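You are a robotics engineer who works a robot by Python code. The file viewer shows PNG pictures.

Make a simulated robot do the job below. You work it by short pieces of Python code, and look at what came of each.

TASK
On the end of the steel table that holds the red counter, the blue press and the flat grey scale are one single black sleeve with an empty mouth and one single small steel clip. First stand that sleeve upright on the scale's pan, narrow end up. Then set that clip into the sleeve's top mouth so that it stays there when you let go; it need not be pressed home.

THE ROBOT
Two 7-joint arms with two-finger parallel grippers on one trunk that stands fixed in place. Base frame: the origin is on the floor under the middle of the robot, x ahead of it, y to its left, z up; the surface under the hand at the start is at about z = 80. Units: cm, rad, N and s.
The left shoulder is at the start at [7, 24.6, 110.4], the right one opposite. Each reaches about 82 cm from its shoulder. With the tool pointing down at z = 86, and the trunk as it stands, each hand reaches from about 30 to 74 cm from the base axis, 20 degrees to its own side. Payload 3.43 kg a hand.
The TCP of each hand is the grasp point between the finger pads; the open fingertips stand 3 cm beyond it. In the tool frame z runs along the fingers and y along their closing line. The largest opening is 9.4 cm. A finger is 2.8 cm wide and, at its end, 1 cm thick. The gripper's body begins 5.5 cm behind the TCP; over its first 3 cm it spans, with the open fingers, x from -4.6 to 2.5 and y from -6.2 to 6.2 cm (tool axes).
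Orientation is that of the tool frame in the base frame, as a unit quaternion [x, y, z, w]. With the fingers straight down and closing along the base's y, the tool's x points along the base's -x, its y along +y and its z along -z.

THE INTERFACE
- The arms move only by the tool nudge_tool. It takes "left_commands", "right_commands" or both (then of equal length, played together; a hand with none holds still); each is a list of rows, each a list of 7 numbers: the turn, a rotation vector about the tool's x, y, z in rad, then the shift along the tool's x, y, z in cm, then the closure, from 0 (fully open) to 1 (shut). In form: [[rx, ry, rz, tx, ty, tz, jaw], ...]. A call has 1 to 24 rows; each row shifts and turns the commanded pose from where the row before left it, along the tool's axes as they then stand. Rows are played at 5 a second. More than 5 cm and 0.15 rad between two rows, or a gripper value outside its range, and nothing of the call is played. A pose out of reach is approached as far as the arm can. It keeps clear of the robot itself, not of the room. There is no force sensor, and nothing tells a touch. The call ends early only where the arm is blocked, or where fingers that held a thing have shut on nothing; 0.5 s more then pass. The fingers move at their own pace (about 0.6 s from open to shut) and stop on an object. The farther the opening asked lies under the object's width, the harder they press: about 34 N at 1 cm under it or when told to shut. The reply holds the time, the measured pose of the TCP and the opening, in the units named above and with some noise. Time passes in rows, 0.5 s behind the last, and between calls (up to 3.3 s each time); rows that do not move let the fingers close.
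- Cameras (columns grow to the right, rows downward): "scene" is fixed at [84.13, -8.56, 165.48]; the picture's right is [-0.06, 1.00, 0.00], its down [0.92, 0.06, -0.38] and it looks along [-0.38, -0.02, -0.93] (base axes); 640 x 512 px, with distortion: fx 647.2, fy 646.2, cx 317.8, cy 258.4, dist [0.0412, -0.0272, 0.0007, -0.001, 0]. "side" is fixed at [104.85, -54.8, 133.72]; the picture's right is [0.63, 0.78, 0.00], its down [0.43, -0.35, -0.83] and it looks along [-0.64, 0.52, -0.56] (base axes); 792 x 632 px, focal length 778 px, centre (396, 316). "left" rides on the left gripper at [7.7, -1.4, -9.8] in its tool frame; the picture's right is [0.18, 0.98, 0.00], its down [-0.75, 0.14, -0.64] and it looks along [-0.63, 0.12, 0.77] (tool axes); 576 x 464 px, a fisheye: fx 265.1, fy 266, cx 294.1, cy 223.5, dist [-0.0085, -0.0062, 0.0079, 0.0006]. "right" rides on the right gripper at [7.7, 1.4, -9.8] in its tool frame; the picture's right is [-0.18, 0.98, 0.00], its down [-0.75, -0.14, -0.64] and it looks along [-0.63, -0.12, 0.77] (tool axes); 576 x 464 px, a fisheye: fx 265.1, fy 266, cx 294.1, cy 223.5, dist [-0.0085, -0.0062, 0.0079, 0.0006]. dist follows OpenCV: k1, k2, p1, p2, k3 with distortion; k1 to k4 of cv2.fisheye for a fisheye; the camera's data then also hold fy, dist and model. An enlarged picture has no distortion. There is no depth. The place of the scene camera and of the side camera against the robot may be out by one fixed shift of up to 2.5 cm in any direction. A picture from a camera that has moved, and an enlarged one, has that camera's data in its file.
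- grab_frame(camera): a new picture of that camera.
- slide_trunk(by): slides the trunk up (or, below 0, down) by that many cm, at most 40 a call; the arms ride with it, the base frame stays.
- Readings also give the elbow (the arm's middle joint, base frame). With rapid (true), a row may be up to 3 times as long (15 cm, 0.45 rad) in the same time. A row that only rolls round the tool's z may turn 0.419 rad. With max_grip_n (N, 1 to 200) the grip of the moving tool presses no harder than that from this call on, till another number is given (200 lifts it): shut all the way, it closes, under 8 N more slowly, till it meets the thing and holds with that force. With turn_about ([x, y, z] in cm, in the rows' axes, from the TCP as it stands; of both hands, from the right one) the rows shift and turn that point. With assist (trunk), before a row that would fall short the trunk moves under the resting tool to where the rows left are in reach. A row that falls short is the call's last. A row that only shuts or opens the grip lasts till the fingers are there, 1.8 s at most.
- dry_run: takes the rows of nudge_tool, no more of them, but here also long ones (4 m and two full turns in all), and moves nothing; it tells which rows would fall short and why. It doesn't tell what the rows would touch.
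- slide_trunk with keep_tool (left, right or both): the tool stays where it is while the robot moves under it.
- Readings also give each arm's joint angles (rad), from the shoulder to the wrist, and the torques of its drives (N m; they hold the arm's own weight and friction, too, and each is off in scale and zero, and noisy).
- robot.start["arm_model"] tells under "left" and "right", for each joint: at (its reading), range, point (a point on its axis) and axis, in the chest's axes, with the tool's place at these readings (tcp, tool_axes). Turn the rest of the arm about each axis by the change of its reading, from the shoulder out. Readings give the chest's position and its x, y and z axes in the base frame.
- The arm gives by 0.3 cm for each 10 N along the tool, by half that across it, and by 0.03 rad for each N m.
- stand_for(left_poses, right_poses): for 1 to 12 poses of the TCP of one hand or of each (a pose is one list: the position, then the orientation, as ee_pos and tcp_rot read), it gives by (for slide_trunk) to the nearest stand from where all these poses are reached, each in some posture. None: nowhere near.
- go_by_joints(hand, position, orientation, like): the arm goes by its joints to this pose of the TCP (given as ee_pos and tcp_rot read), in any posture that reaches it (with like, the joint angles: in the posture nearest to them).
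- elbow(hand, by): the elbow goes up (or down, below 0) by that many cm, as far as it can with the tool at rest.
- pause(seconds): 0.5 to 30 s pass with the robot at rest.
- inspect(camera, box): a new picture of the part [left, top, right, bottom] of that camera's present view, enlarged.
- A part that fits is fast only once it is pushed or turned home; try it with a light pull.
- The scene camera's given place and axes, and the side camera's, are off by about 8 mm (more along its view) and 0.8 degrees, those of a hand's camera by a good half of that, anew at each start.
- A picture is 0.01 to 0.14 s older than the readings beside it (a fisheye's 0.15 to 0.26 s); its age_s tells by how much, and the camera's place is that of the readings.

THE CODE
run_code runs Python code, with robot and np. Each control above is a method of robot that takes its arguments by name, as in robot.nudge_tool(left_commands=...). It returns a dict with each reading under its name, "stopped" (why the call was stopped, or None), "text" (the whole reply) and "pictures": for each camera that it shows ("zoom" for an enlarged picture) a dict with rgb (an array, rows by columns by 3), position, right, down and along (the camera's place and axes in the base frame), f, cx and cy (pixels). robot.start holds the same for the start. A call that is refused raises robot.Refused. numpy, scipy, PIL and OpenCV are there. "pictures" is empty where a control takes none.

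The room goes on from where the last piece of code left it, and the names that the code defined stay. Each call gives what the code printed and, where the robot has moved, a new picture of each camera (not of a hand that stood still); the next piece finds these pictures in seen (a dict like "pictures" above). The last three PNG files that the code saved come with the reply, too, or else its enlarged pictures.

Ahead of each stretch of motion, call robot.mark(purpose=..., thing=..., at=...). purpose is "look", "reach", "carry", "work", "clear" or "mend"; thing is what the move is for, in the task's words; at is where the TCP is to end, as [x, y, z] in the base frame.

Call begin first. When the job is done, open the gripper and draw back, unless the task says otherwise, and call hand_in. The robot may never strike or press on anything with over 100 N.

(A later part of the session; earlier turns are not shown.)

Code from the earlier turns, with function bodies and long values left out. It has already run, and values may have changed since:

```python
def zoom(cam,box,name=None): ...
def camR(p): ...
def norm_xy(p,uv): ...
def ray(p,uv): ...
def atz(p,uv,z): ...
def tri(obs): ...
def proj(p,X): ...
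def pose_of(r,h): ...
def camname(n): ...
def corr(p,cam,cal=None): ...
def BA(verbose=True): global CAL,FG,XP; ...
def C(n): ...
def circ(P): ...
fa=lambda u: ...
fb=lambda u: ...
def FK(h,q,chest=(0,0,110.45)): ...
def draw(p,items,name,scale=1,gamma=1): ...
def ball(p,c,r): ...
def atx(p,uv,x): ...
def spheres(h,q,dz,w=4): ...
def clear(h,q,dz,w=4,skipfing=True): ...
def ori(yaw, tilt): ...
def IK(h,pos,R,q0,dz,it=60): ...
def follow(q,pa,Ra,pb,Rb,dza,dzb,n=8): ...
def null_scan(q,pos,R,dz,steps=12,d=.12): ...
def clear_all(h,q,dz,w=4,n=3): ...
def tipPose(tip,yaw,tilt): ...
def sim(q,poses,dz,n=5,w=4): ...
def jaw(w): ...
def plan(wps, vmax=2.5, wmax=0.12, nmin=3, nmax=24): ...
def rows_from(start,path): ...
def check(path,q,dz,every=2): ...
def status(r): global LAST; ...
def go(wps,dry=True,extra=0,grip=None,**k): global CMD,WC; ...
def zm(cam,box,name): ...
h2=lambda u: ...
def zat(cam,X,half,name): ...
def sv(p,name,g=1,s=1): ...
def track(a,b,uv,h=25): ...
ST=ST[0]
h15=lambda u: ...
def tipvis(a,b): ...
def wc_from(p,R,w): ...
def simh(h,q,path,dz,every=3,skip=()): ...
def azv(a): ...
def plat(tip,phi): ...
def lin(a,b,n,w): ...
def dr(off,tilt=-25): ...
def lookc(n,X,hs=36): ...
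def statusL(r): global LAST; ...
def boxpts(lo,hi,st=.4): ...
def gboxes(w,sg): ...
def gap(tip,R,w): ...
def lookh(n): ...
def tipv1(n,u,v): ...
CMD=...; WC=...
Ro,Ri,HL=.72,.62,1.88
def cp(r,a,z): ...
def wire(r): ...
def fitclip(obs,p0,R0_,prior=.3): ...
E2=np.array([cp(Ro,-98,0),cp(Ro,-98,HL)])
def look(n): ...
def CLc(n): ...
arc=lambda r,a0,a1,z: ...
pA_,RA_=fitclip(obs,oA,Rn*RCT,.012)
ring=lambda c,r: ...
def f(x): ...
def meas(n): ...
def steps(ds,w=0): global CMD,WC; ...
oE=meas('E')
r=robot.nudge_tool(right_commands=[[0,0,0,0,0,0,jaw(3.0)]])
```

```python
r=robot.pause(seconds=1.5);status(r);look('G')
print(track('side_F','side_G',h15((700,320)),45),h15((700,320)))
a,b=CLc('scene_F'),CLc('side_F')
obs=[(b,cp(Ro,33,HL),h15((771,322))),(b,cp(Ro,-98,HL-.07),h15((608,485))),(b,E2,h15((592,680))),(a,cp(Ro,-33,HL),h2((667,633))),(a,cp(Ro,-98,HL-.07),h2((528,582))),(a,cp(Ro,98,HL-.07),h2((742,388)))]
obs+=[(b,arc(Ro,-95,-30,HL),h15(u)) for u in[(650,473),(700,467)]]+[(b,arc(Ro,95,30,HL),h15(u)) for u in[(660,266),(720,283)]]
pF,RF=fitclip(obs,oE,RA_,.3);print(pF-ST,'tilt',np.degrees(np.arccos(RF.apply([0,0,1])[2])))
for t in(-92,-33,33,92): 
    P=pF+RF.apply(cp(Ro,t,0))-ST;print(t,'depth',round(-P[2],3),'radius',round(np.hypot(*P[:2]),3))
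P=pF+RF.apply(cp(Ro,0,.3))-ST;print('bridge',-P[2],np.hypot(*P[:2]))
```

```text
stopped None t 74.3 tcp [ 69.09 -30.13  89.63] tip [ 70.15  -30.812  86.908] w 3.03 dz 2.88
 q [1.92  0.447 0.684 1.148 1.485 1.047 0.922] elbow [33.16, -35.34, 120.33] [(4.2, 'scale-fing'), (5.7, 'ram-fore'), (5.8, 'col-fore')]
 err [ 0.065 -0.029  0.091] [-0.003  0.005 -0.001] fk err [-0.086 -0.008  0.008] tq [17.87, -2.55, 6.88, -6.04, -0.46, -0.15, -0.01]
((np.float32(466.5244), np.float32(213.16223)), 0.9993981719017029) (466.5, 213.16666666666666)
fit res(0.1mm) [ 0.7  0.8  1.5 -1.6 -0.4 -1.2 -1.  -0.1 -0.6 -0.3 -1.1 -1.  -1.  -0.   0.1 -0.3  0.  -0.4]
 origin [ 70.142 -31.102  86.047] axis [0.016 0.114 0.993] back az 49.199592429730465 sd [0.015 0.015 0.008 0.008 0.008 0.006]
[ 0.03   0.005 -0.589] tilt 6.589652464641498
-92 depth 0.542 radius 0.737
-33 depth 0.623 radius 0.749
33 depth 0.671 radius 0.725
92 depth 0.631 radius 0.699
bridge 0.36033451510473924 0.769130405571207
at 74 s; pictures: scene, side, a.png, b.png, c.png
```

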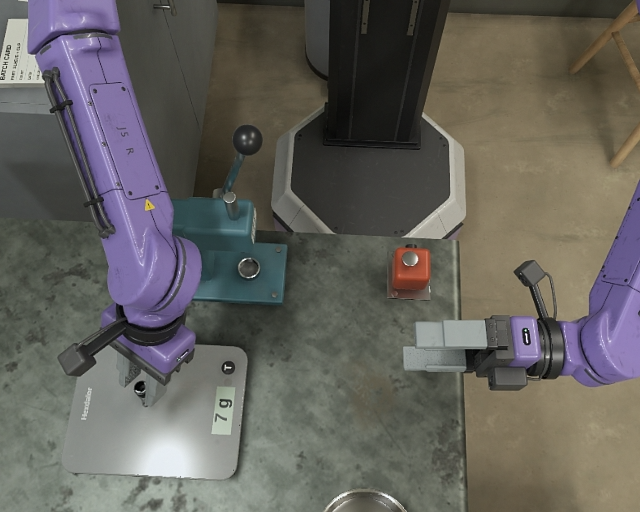

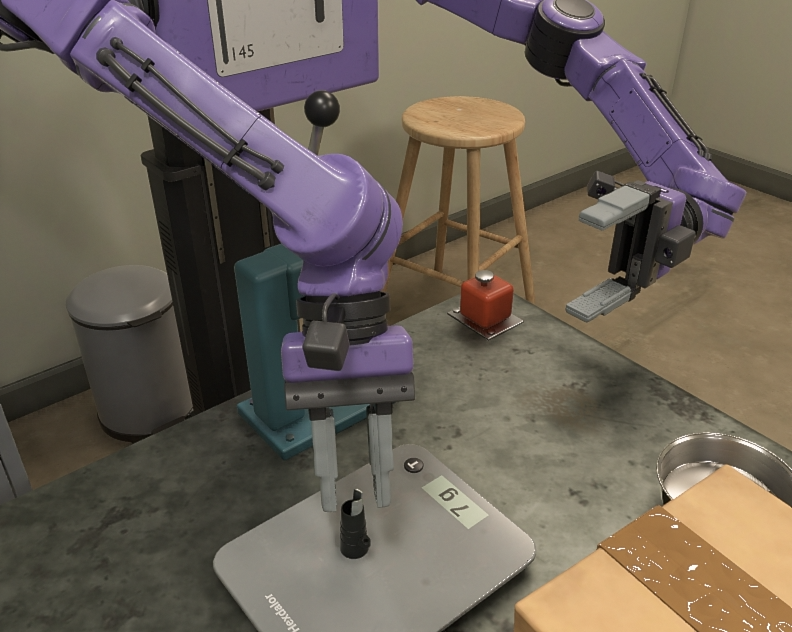

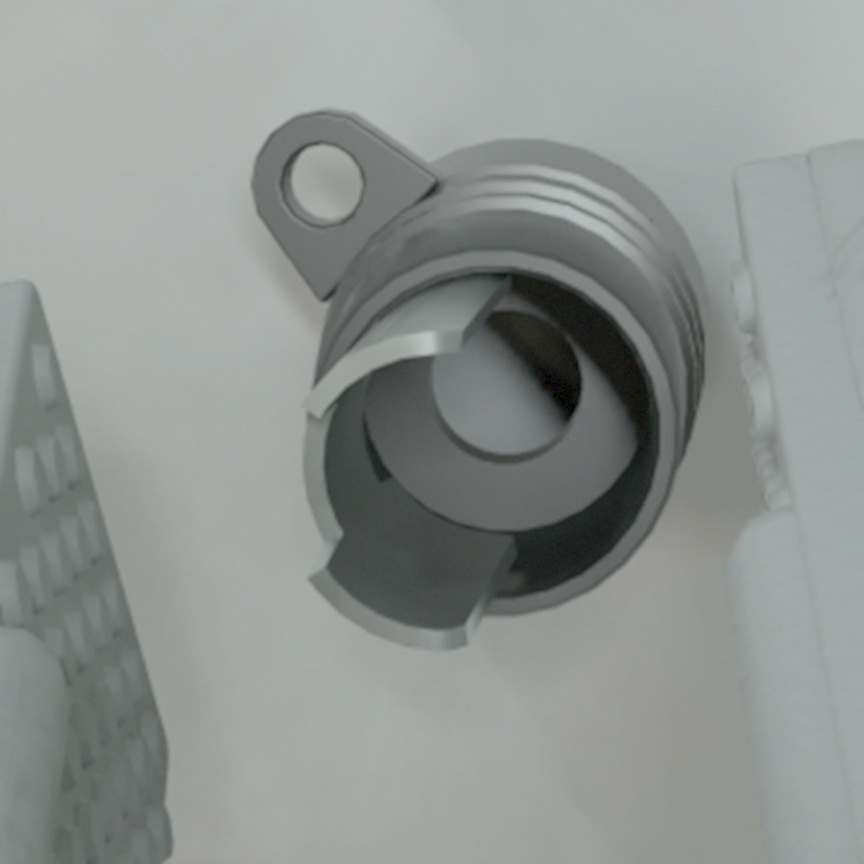

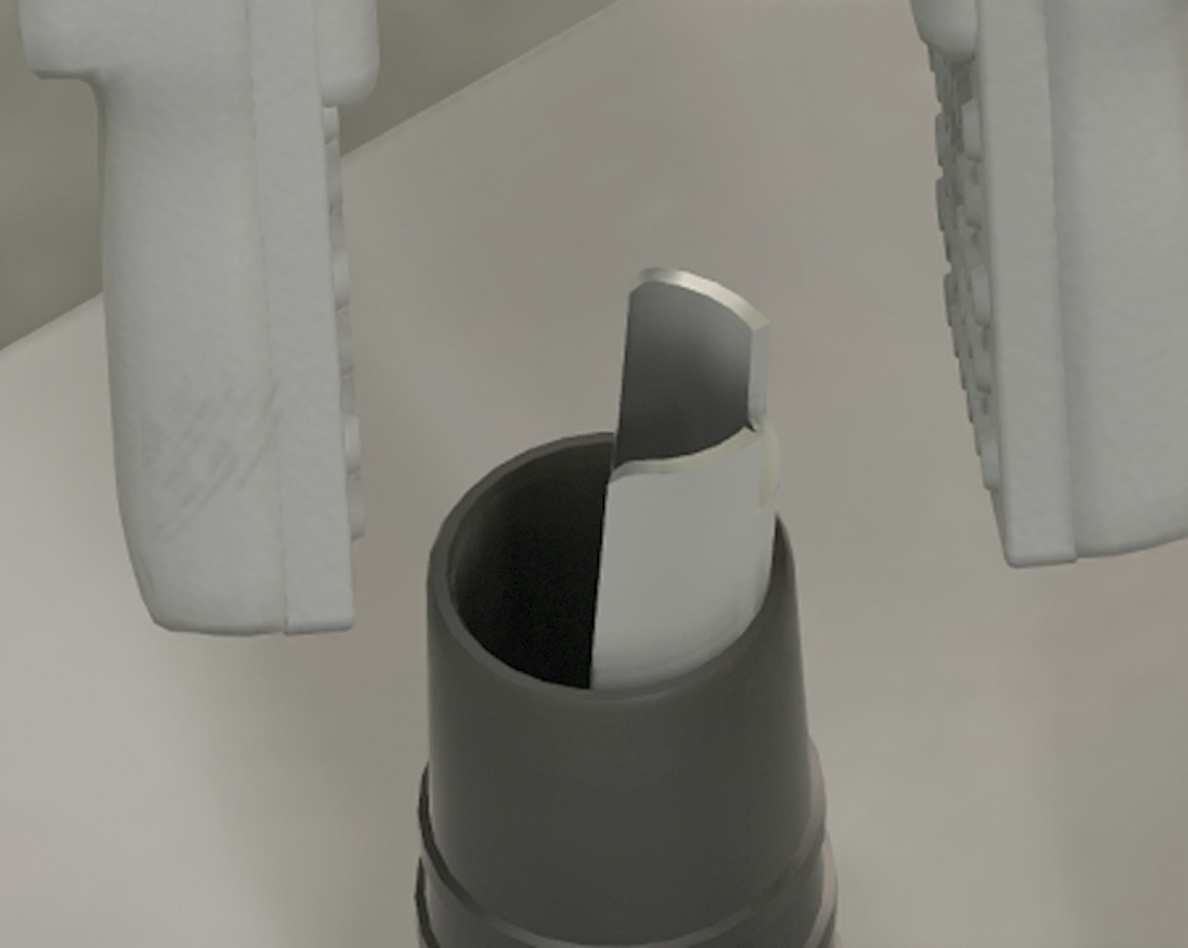

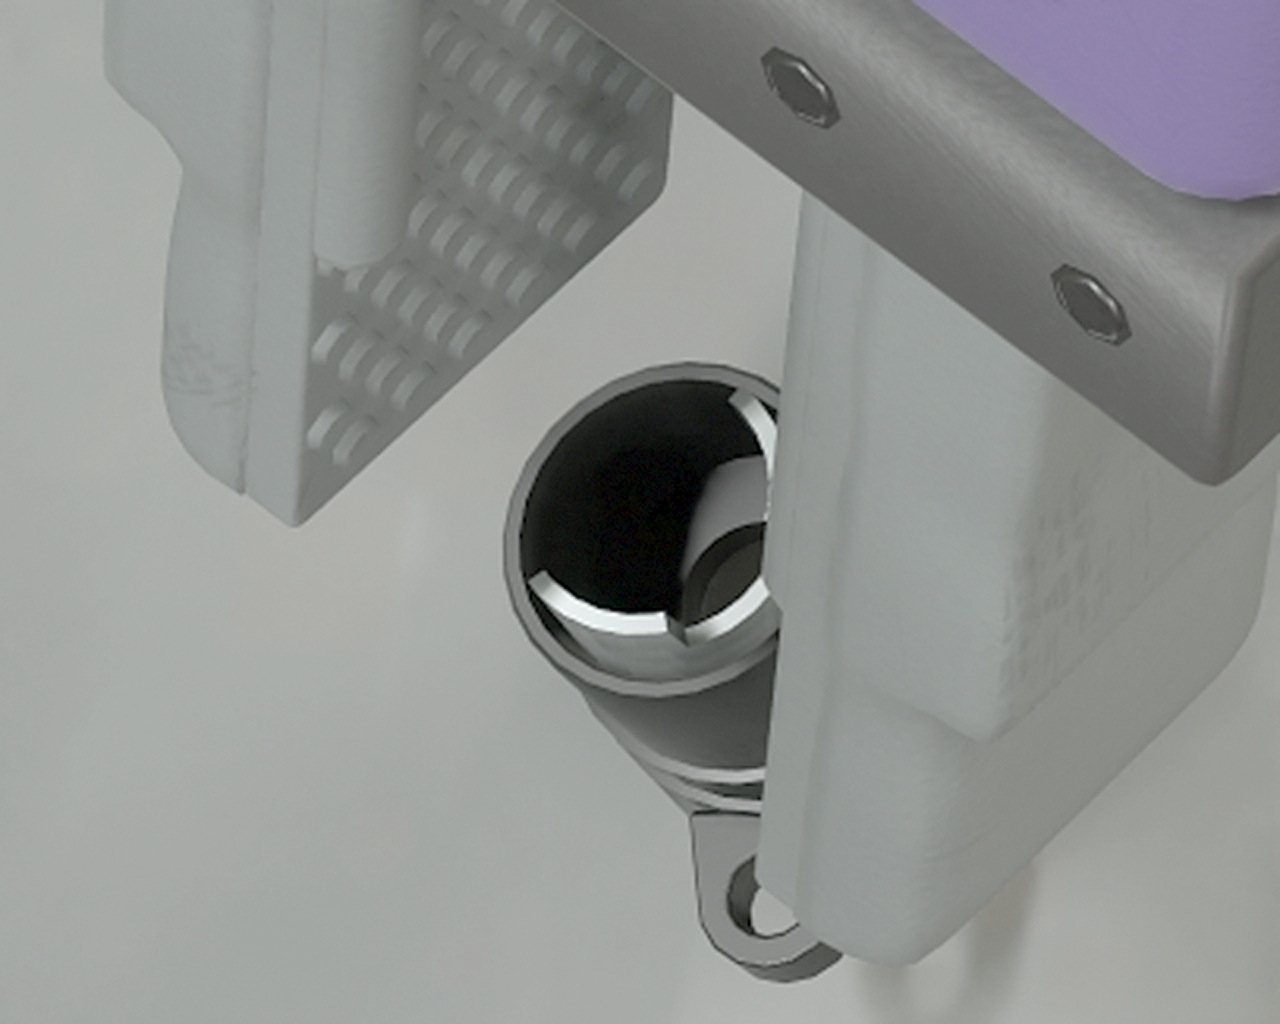

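```python
w0=np.array(WC[:3])
r=go([[*(w0+[-.3,.2,4]),148,-25,4.5],[*(w0+[-1,-4,13]),148,-25,9.4]],vmax=2.2)
sv(zat('side',ST+[0,0,.6],30,'side_H'),'a.png',.6,1)
print(track('side_F','side_H',h15((700,320)),45),h15((700,320)))
sv(zat('side',[70,-28,84.5],80,'side_H2'),'b.png',.7)
sv(zat('scene',ST+[0,0,.6],22,'scene_H'),'c.png',.6,1.5)
```

```text
stopped None t 76.6 tcp [ 67.81 -34.25 102.7 ] tip [ 68.886 -34.933  99.984] w 9.37 dz 2.88
 q [2.185 0.555 0.679 1.211 1.522 1.262 0.686] elbow [29.05, -38.32, 126.11] [(10.2, 'col-fbox'), (10.2, 'head-fbox'), (12.0, 'col-body')]
 err [-0.215 -0.149  0.161] [-0.002 -0.001 -0.004] fk err [ 0.065  0.146 -0.049] tq [17.17, -3.33, 7.19, -6.82, -0.49, -0.15, 0.0]
((np.float32(466.72803), np.float32(213.17474)), 0.9577875137329102) (466.5, 213.16666666666666)
at 77 s; pictures: scene, right, side, a.png, b.png, c.png
```

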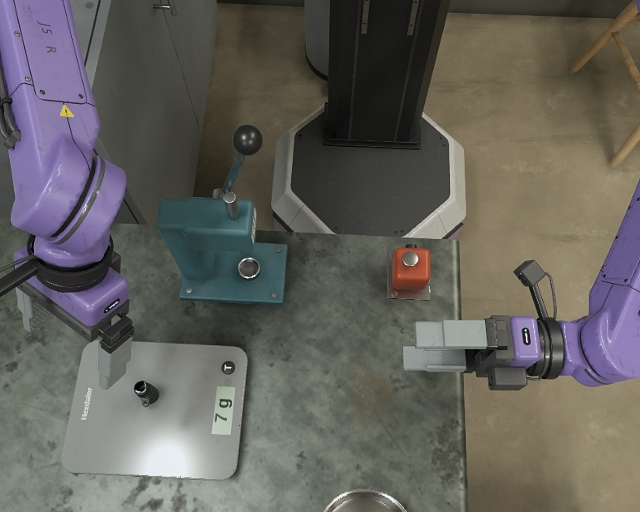

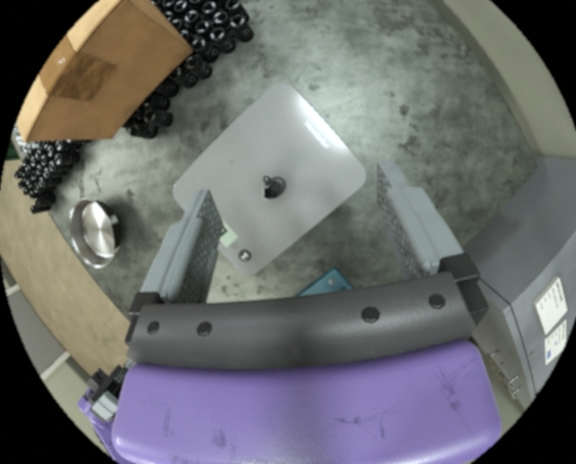

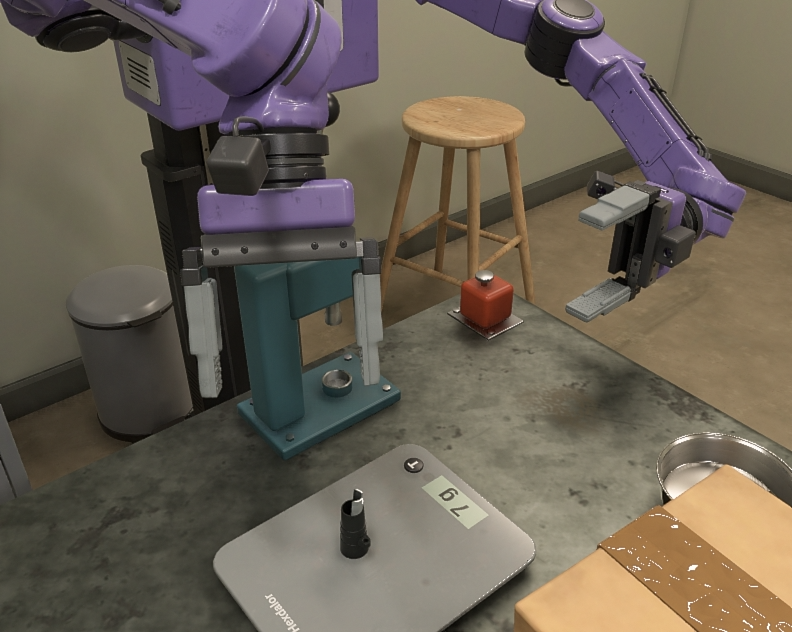

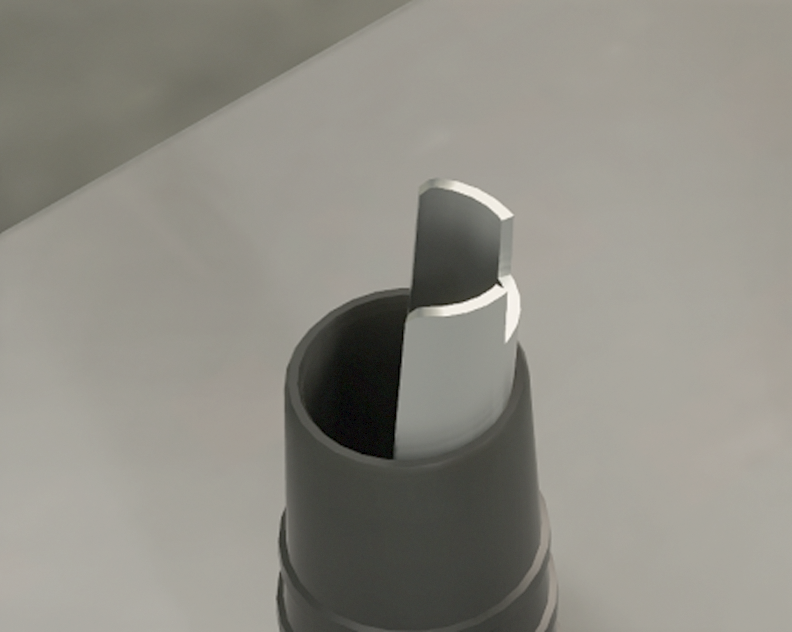

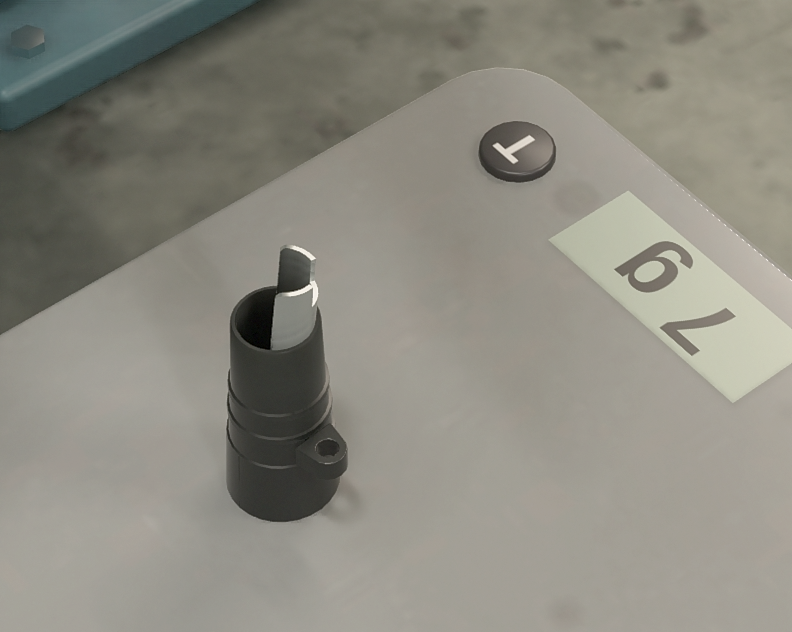

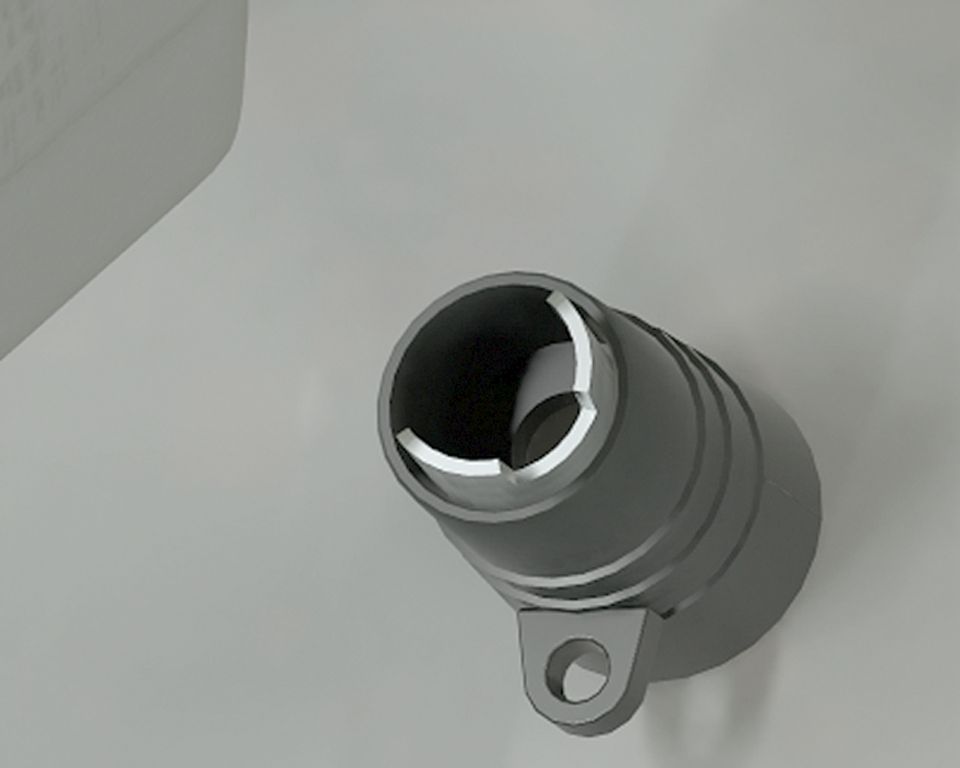

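Request:
hand_in()

```text
Handed in.
```

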